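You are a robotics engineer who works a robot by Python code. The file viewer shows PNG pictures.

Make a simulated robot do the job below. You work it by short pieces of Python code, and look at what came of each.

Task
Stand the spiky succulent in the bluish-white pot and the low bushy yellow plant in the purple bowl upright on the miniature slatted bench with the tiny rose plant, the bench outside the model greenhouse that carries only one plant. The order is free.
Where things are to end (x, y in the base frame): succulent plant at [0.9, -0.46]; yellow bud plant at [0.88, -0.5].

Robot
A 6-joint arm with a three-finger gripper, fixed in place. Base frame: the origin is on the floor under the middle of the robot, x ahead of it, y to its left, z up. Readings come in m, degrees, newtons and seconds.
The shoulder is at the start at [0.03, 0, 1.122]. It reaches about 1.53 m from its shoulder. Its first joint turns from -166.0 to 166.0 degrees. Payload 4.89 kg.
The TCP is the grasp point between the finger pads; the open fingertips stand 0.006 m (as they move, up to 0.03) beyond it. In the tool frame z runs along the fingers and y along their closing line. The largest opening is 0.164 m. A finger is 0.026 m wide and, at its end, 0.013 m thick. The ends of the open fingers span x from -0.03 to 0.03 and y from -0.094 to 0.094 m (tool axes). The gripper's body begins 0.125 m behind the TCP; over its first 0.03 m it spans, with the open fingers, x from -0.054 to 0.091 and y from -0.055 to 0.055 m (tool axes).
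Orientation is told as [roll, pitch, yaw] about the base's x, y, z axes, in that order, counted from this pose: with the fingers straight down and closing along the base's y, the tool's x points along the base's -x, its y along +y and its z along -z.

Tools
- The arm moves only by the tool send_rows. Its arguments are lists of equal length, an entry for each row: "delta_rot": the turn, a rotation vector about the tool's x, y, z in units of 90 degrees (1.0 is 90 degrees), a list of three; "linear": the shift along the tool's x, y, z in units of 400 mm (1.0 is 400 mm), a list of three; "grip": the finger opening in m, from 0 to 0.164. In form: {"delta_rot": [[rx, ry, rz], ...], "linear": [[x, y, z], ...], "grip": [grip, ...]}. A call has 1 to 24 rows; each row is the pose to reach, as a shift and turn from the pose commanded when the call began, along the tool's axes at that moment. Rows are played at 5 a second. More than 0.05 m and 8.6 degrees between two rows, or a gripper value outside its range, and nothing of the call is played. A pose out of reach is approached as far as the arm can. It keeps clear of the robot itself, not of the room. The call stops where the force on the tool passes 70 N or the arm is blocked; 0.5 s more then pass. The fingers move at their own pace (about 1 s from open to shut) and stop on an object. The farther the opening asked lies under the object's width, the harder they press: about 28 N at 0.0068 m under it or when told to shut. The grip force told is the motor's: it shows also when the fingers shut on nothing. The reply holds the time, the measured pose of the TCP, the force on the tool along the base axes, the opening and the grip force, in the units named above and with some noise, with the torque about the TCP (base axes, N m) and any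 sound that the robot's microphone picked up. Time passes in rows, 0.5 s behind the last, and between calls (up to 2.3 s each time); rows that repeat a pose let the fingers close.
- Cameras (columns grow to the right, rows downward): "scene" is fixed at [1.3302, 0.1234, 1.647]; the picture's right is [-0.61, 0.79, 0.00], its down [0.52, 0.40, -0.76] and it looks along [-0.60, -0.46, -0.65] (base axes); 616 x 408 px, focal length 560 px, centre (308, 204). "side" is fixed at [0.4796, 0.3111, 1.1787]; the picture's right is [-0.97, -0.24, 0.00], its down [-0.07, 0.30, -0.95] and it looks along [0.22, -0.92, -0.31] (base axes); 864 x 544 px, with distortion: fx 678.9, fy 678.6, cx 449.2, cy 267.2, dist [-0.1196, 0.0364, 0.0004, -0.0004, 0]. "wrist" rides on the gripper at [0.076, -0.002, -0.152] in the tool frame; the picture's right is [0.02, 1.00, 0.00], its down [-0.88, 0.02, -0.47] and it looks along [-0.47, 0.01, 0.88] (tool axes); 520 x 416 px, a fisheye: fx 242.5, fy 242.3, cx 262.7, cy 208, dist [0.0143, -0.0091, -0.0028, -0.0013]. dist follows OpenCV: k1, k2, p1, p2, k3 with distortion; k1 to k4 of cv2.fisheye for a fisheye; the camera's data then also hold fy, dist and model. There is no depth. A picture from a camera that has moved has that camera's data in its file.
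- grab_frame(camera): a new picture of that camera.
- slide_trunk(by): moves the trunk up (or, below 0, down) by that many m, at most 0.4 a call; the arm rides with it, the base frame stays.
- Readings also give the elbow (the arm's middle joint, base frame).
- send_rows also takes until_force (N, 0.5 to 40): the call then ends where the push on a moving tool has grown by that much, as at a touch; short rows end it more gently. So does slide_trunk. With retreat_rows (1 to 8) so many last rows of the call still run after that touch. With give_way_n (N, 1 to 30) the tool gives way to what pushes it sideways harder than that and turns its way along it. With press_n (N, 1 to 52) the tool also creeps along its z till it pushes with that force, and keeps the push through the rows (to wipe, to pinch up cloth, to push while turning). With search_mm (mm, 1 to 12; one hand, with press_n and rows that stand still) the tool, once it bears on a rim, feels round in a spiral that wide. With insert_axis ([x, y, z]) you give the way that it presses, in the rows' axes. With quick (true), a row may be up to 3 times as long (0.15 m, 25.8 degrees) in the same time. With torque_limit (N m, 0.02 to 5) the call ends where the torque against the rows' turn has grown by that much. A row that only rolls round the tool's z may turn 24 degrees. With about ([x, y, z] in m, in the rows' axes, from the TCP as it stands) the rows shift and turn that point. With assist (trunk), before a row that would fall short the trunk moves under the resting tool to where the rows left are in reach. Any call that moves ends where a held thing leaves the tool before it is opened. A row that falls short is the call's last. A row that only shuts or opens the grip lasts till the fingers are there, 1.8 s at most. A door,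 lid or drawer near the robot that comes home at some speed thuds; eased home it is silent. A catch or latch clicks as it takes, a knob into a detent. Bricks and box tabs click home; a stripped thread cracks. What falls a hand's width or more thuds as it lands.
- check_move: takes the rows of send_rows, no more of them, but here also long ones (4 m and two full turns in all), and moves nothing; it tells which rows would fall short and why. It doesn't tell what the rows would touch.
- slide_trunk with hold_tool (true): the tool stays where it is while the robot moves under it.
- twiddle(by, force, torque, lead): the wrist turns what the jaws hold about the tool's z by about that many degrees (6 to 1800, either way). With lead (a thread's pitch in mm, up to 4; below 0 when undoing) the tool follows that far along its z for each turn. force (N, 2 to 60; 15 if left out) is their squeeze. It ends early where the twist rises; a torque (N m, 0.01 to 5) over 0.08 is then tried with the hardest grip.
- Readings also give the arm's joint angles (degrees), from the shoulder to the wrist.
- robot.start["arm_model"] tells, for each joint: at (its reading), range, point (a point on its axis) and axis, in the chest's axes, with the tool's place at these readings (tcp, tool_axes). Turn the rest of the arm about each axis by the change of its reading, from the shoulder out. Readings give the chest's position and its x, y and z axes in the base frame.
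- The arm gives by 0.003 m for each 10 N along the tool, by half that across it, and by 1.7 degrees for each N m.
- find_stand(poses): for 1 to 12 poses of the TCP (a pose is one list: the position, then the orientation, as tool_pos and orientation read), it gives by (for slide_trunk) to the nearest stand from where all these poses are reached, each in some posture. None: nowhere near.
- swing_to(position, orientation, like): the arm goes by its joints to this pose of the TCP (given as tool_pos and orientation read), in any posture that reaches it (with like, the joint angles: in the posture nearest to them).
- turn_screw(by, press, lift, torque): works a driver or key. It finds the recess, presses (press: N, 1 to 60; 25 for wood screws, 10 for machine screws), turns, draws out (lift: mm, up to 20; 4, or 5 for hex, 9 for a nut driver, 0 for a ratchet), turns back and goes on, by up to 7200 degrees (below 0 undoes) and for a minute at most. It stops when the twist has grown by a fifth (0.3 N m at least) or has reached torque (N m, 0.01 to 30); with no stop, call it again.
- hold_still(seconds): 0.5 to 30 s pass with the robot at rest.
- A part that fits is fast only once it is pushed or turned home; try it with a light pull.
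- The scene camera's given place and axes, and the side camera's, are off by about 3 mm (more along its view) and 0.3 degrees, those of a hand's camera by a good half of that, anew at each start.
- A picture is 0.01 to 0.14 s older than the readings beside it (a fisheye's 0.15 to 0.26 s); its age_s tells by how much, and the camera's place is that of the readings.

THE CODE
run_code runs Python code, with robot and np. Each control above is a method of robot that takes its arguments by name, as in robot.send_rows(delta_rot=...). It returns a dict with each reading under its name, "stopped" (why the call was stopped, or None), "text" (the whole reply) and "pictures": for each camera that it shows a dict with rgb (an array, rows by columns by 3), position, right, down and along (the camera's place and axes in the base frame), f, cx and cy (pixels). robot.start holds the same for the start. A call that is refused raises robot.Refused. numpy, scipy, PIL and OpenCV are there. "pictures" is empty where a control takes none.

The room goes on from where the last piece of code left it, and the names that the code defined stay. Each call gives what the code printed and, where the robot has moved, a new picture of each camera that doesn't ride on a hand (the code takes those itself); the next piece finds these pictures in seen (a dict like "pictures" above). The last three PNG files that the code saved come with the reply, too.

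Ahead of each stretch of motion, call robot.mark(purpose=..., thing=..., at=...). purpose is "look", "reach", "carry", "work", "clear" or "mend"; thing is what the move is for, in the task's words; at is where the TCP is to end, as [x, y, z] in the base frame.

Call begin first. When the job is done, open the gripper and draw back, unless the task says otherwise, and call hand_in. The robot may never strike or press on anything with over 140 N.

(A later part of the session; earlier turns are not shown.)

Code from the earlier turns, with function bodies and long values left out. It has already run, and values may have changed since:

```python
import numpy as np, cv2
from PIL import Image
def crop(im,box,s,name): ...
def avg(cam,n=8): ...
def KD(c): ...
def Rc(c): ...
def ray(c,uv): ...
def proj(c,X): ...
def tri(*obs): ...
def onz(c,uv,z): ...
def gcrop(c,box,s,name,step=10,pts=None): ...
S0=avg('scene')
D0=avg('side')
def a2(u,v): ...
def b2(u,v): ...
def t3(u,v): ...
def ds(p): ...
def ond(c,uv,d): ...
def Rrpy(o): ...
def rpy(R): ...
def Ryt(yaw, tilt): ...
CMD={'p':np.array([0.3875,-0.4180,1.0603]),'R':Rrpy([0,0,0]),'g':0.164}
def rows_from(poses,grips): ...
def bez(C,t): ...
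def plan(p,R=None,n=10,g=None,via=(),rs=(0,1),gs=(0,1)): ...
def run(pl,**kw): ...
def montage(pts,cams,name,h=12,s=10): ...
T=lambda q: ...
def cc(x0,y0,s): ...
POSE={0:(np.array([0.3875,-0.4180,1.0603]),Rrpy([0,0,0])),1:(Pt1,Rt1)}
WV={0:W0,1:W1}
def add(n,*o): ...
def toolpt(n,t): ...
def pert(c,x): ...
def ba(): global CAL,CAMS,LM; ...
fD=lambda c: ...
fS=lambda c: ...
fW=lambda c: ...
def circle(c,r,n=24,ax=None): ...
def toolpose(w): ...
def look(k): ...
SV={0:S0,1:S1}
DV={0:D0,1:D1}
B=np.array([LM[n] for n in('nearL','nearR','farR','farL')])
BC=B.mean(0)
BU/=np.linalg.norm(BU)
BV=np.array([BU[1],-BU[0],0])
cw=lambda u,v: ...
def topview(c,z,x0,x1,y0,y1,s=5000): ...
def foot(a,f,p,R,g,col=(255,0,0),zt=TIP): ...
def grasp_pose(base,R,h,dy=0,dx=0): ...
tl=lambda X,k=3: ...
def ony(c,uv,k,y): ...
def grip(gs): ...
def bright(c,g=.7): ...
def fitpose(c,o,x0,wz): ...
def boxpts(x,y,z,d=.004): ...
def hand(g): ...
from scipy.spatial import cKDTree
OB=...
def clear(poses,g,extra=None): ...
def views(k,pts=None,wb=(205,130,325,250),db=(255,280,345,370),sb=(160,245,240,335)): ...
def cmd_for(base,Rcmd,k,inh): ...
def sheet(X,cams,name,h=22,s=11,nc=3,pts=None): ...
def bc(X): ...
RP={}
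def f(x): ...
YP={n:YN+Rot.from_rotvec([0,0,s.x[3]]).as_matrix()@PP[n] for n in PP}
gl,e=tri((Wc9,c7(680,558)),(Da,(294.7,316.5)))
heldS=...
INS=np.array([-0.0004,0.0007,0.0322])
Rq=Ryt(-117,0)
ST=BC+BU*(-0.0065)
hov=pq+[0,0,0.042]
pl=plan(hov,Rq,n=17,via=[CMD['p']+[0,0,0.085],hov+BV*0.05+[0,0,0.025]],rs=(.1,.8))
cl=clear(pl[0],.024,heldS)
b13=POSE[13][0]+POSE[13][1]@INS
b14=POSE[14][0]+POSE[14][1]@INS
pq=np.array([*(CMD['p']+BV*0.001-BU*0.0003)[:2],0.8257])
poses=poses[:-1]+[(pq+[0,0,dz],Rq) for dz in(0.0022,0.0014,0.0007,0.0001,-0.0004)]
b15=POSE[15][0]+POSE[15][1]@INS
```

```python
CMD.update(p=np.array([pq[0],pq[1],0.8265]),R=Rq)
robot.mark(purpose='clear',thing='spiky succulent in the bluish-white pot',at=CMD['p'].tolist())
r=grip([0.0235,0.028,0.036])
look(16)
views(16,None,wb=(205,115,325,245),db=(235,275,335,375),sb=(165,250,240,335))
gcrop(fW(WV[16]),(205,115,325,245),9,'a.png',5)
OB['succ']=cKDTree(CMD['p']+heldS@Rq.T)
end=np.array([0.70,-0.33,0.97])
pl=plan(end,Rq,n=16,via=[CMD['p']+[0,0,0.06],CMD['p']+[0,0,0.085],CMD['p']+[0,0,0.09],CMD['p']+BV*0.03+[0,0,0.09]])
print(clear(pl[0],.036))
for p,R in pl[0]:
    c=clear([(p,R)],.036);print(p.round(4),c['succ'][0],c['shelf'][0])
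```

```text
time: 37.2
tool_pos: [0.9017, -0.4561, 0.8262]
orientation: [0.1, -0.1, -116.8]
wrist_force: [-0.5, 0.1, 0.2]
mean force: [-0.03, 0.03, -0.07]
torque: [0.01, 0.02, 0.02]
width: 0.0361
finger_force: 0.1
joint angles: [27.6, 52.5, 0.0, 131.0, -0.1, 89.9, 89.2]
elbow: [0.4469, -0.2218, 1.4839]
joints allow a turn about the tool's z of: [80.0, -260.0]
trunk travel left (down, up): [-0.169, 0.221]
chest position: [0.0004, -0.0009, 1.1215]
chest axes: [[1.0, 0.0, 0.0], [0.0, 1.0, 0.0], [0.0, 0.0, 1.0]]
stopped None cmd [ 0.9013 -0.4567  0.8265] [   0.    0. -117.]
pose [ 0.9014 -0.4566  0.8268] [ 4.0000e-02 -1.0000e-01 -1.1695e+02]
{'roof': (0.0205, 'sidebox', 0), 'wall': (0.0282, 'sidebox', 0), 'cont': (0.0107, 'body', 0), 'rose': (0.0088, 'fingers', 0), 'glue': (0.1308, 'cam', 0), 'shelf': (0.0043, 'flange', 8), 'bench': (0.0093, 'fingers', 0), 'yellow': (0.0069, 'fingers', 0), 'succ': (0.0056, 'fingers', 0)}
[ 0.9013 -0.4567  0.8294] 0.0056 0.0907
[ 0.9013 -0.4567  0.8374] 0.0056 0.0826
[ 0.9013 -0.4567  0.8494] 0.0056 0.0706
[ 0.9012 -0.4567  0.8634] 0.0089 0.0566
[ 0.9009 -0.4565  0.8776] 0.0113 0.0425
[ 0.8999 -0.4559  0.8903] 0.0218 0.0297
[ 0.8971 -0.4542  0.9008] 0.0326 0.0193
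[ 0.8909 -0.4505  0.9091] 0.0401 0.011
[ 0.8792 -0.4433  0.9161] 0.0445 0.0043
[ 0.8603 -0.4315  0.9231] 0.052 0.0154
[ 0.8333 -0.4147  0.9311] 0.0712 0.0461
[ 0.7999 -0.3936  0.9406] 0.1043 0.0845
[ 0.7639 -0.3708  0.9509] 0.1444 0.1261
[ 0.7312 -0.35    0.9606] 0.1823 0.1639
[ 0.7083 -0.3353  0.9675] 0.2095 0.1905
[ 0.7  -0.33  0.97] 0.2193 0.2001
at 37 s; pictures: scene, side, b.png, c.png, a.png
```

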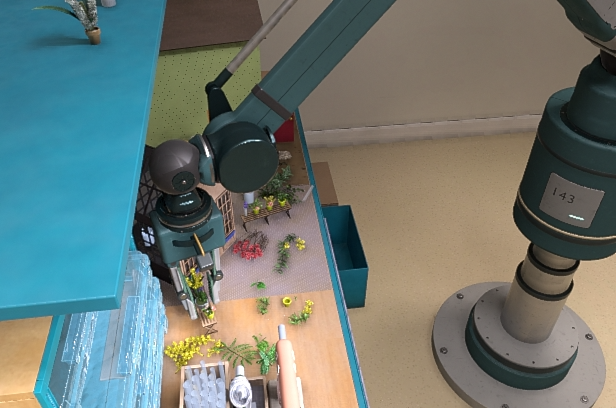

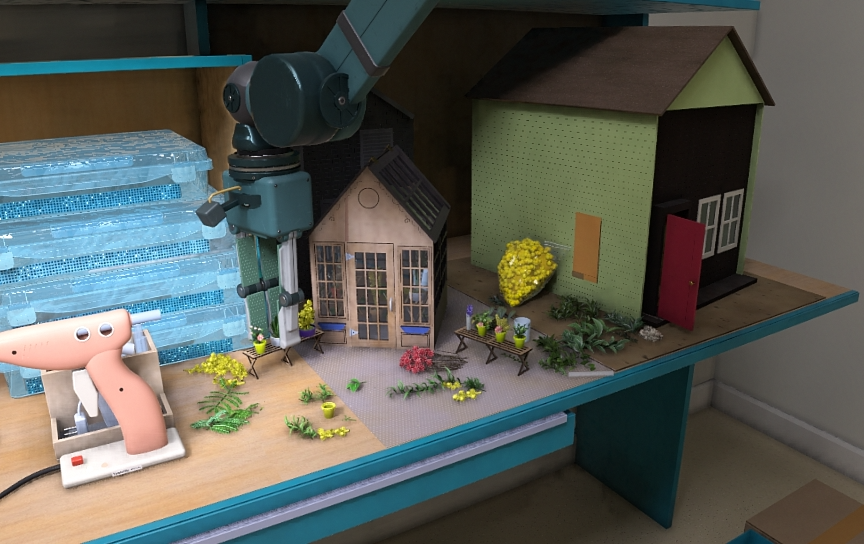

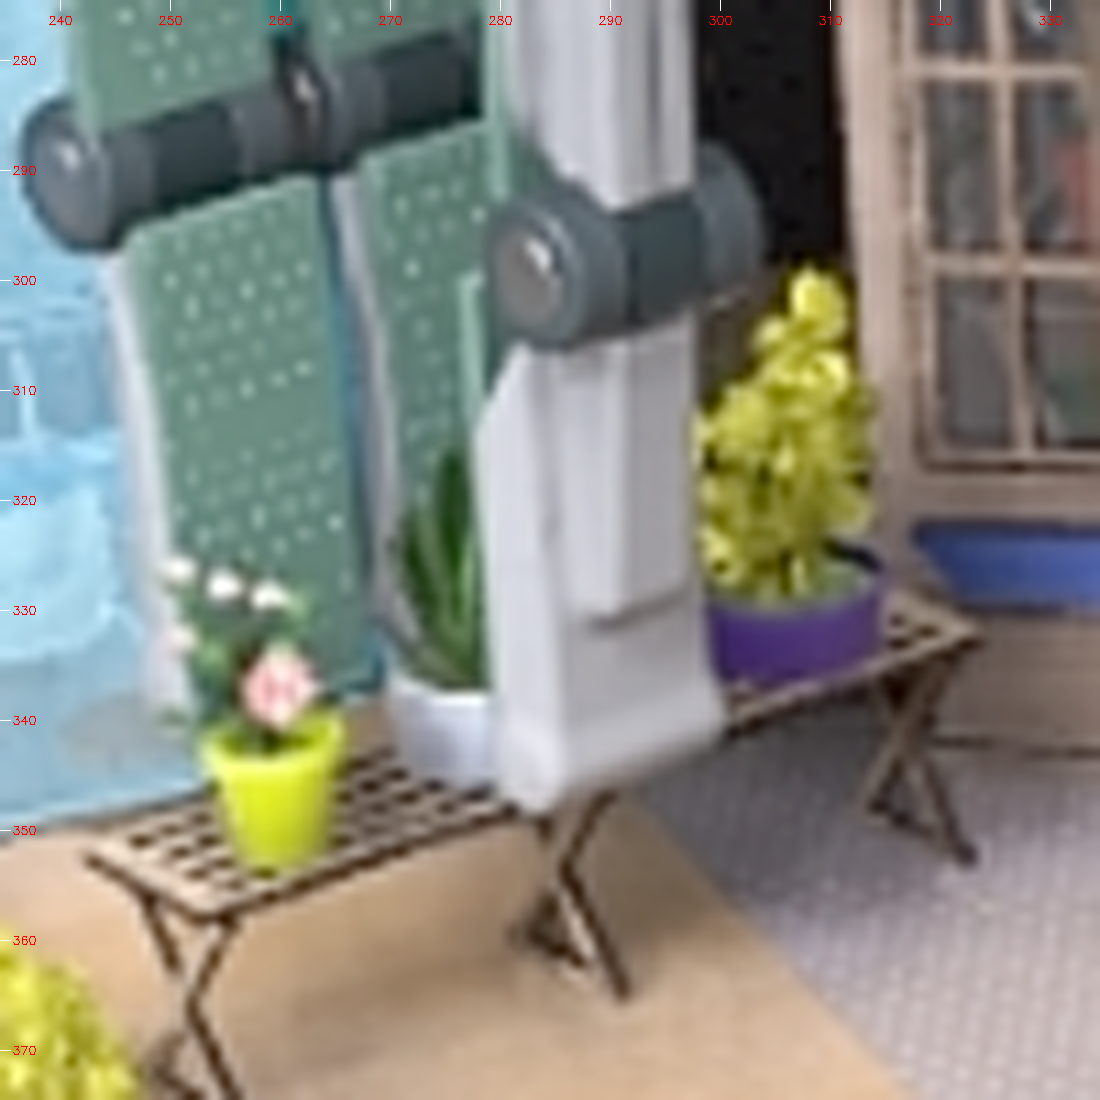

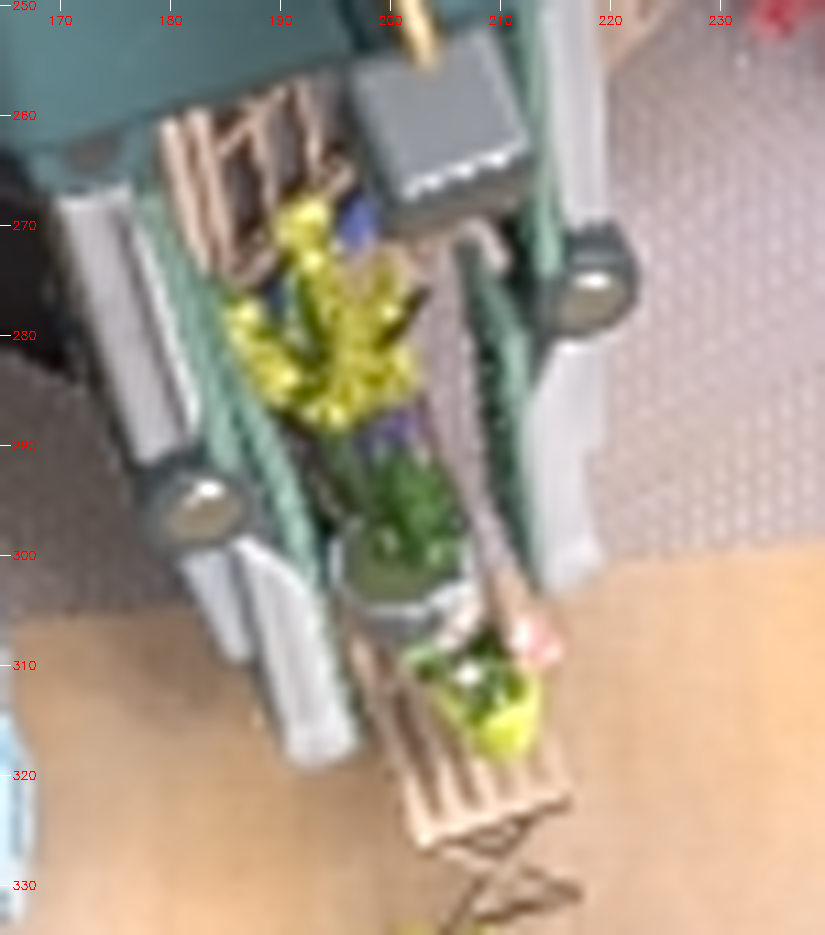

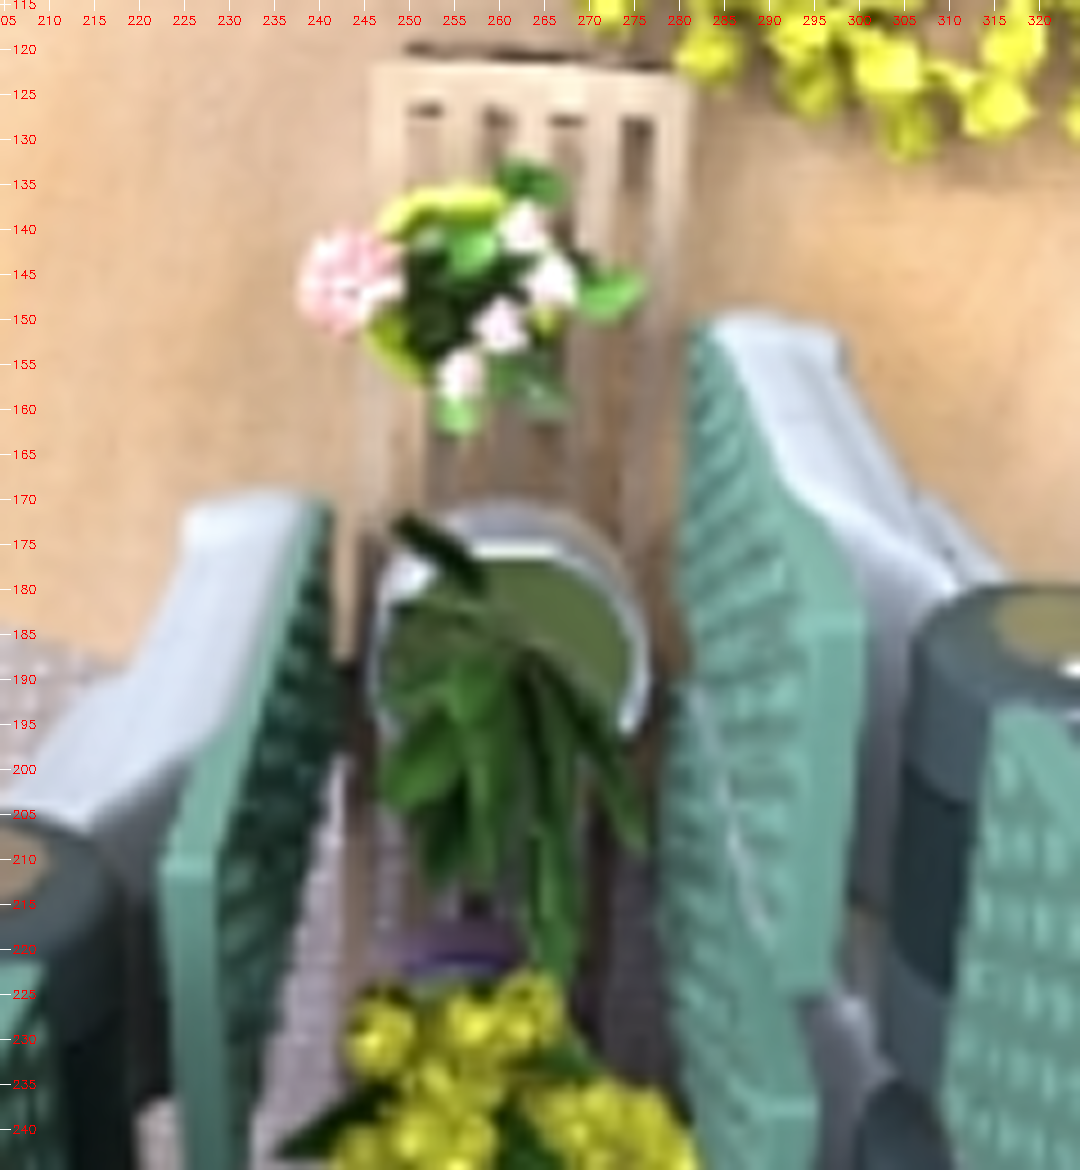

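```python
end=np.array([0.66,-0.31,0.92]);p0=CMD['p'].copy()
pl=plan(end,Rq,n=17,g=0.16,gs=(.64,1),via=[p0+[0,0,0.055],p0+[0,0,0.068],p0+[0,0,0.064],p0+BV*0.03+[0,0,0.06]])
cl=clear(pl[0][:11],.036);print(cl)
print([min(v[0] for v in clear([q],g).values()) for q,g in list(zip(*pl))[5:]])
assert cl['shelf'][0]>0.025 and cl['succ'][0]>0.005
robot.mark(purpose='clear',thing='spiky succulent in the bluish-white pot',at=end.tolist())
r=run(pl)
look(17)
goal=np.array([[0.9,-0.46,BC[2]],[0.88,-0.5,BC[2]]])
gcrop(fD(DV[17]),(230,285,340,390),10,'a.png',pts=goal)
gcrop(fS(SV[17]),(170,255,240,340),12,'b.png',pts=goal)
d=np.abs(DV[17]['rgb'].astype(int)-D0['rgb']).clip(0,85)*3
d2=np.abs(SV[17]['rgb'].astype(int)-S0['rgb']).clip(0,85)*3
Image.fromarray(np.hstack([cv2.resize(d.astype(np.uint8)[100:500,0:600],None,fx=2,fy=2),cv2.resize(d2.astype(np.uint8)[208:408,140:340],None,fx=4,fy=4)])).save('c.png')
```

```text
{'roof': (0.0202, 'sidebox', 0), 'wall': (0.0279, 'sidebox', 0), 'cont': (0.0107, 'body', 0), 'rose': (0.0088, 'fingers', 0), 'glue': (0.1305, 'cam', 0), 'shelf': (0.0285, 'flange', 9), 'bench': (0.0088, 'fingers', 0), 'yellow': (0.0069, 'fingers', 0), 'succ': (0.0055, 'fingers', 0)}
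[0.011, 0.0141, 0.0196, 0.0195, 0.0207, 0.0342, 0.0597, 0.0915, 0.121, 0.1406, 0.1512, 0.1521]
time: 41.1
tool_pos: [0.6595, -0.31, 0.9195]
orientation: [0.0, -0.1, -116.9]
wrist_force: [-0.5, -0.4, 0.9]
torque: [0.02, 0.06, -0.02]
width: 0.1607
finger_force: 0.1
joint angles: [26.1, 26.8, 0.0, 142.5, 0.0, 90.0, 90.8]
elbow: [0.2702, -0.116, 1.6505]
joints allow a turn about the tool's z of: [80.0, -260.0]
trunk travel left (down, up): [-0.169, 0.221]
chest position: [0.0004, -0.001, 1.1215]
chest axes: [[1.0, 0.0, 0.0], [0.0, 1.0, 0.0001], [0.0, -0.0001, 1.0]]
stopped None cmd [ 0.66 -0.31  0.92] [   0.    0. -117.]
pose [ 0.6591 -0.3093  0.9197] [-0.0000e+00  3.0000e-02 -1.1694e+02]
at 41 s; pictures: scene, side, a.png, b.png, c.png
```

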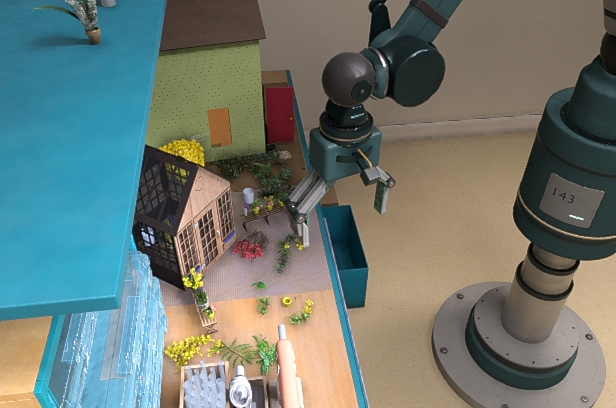

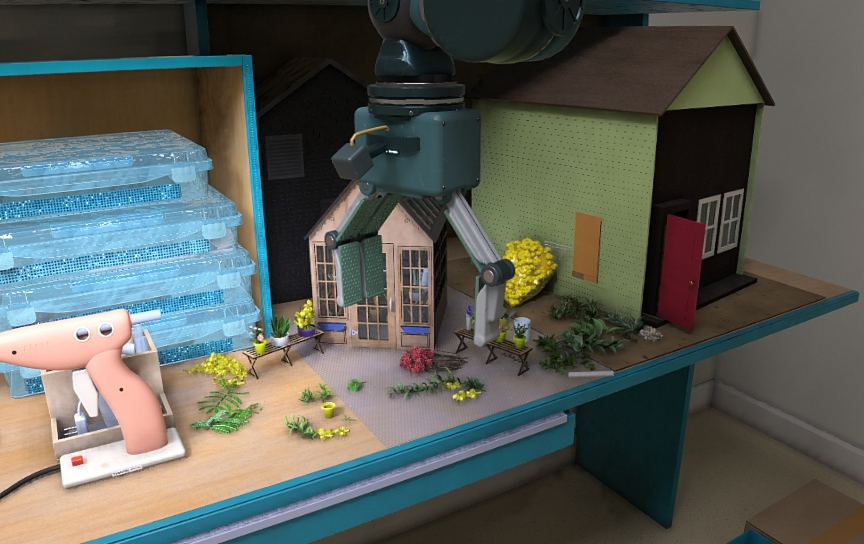

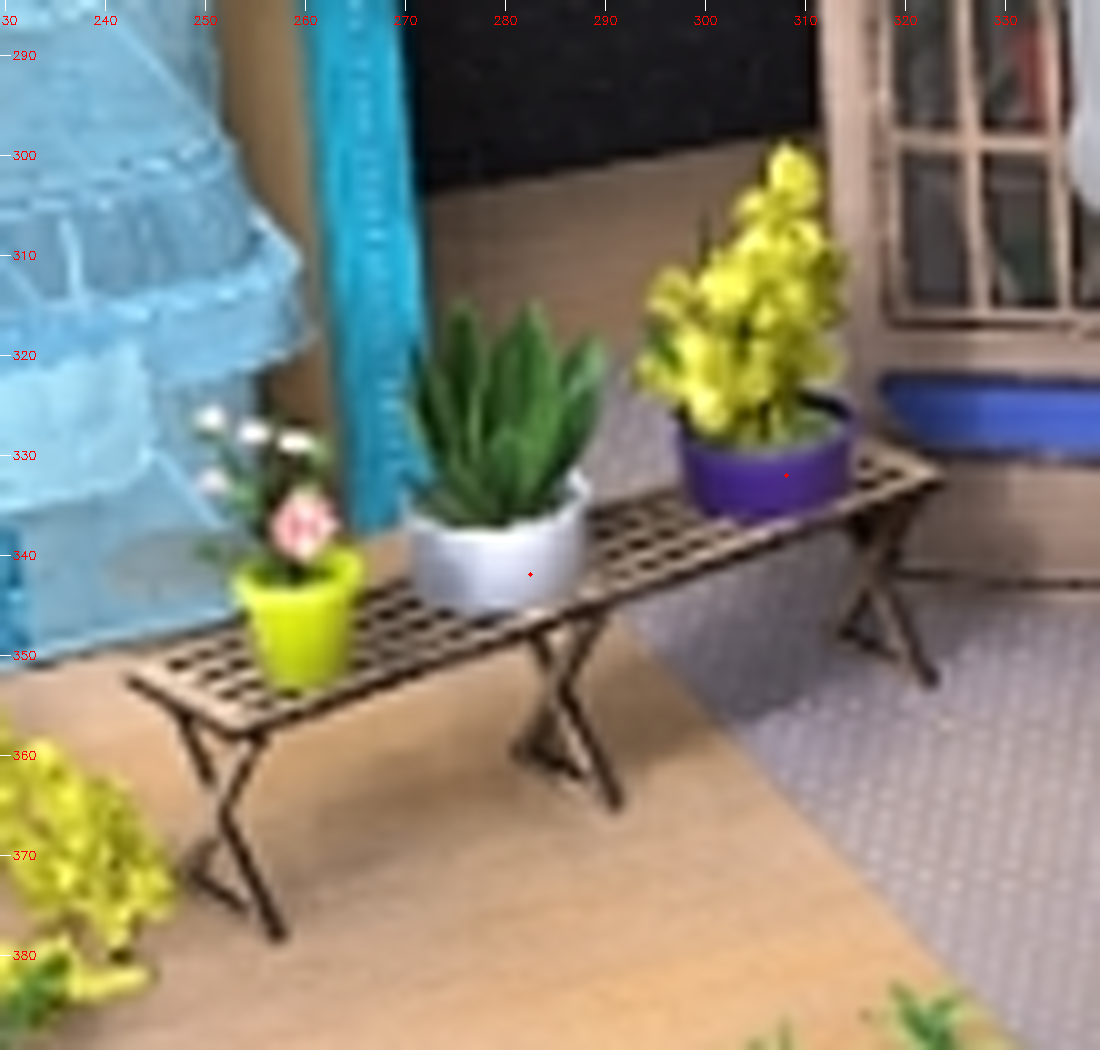

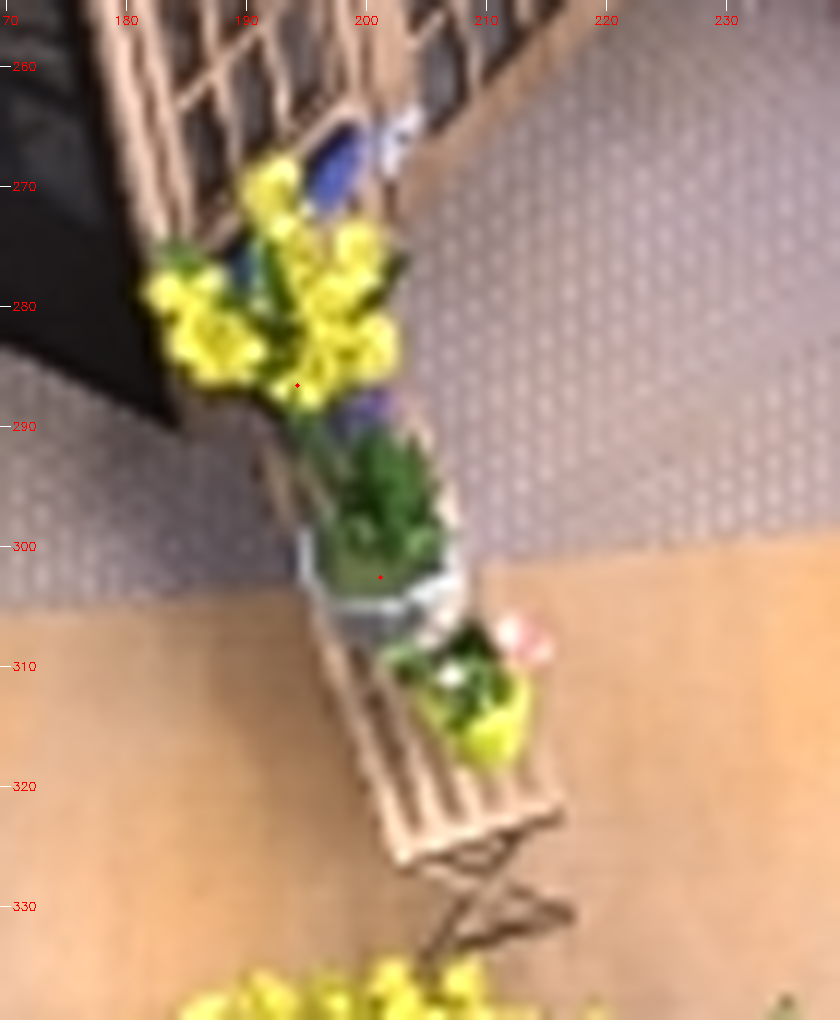

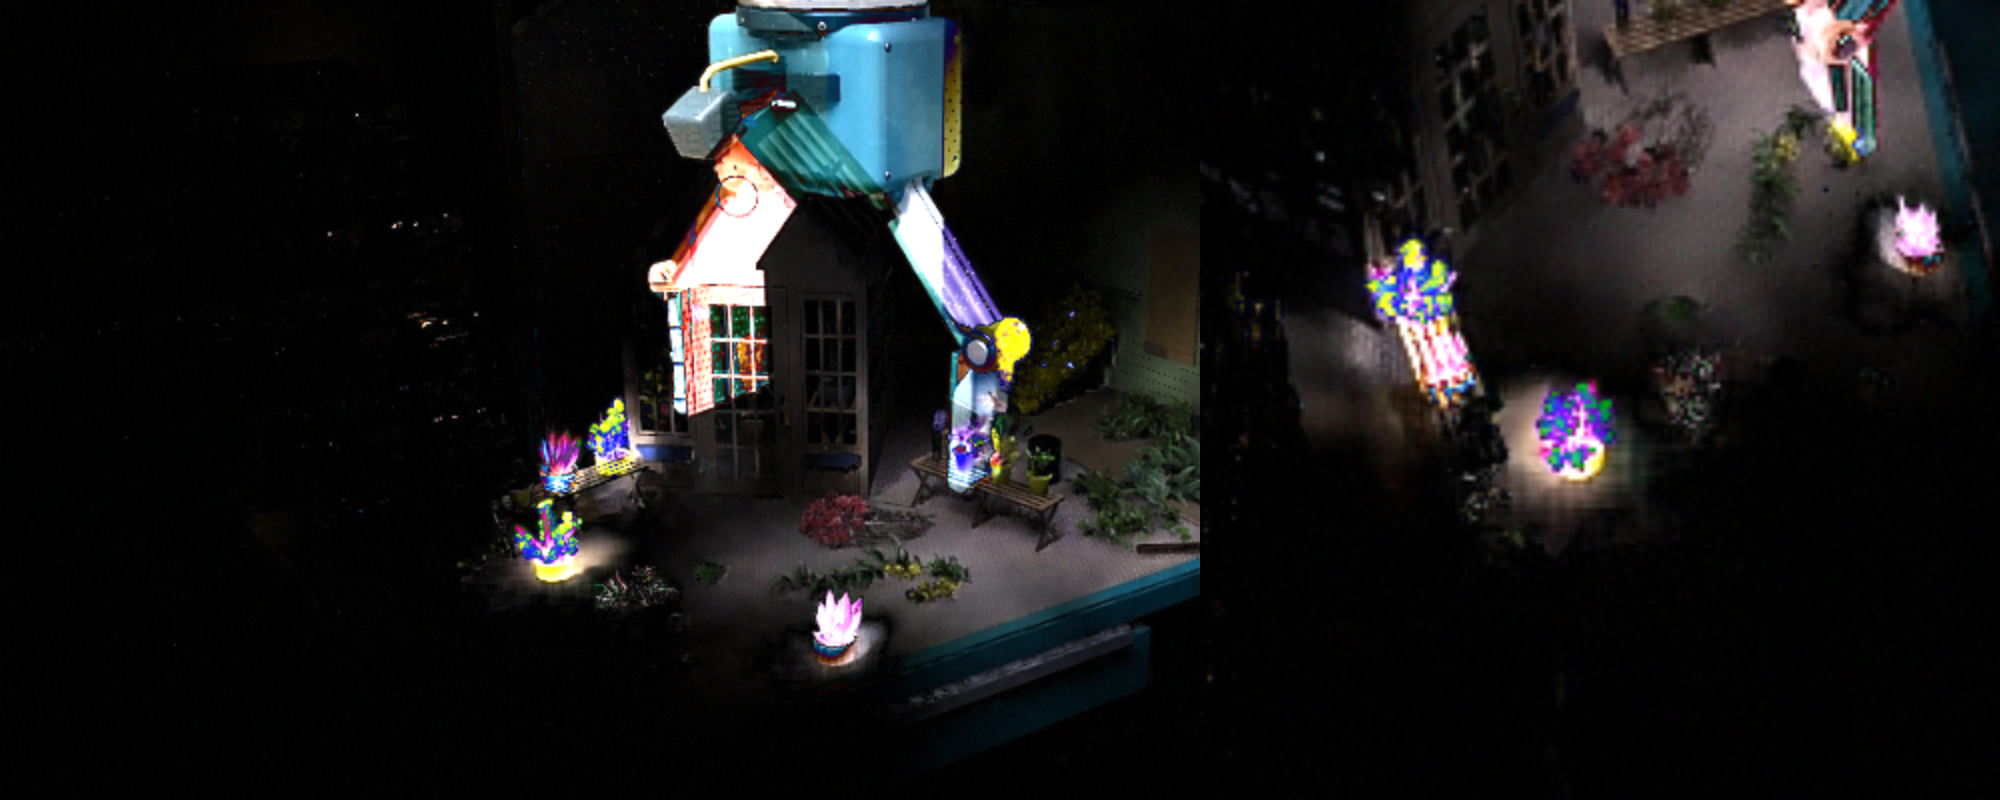

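Request:
hand_in()

```text
Handed in.
```

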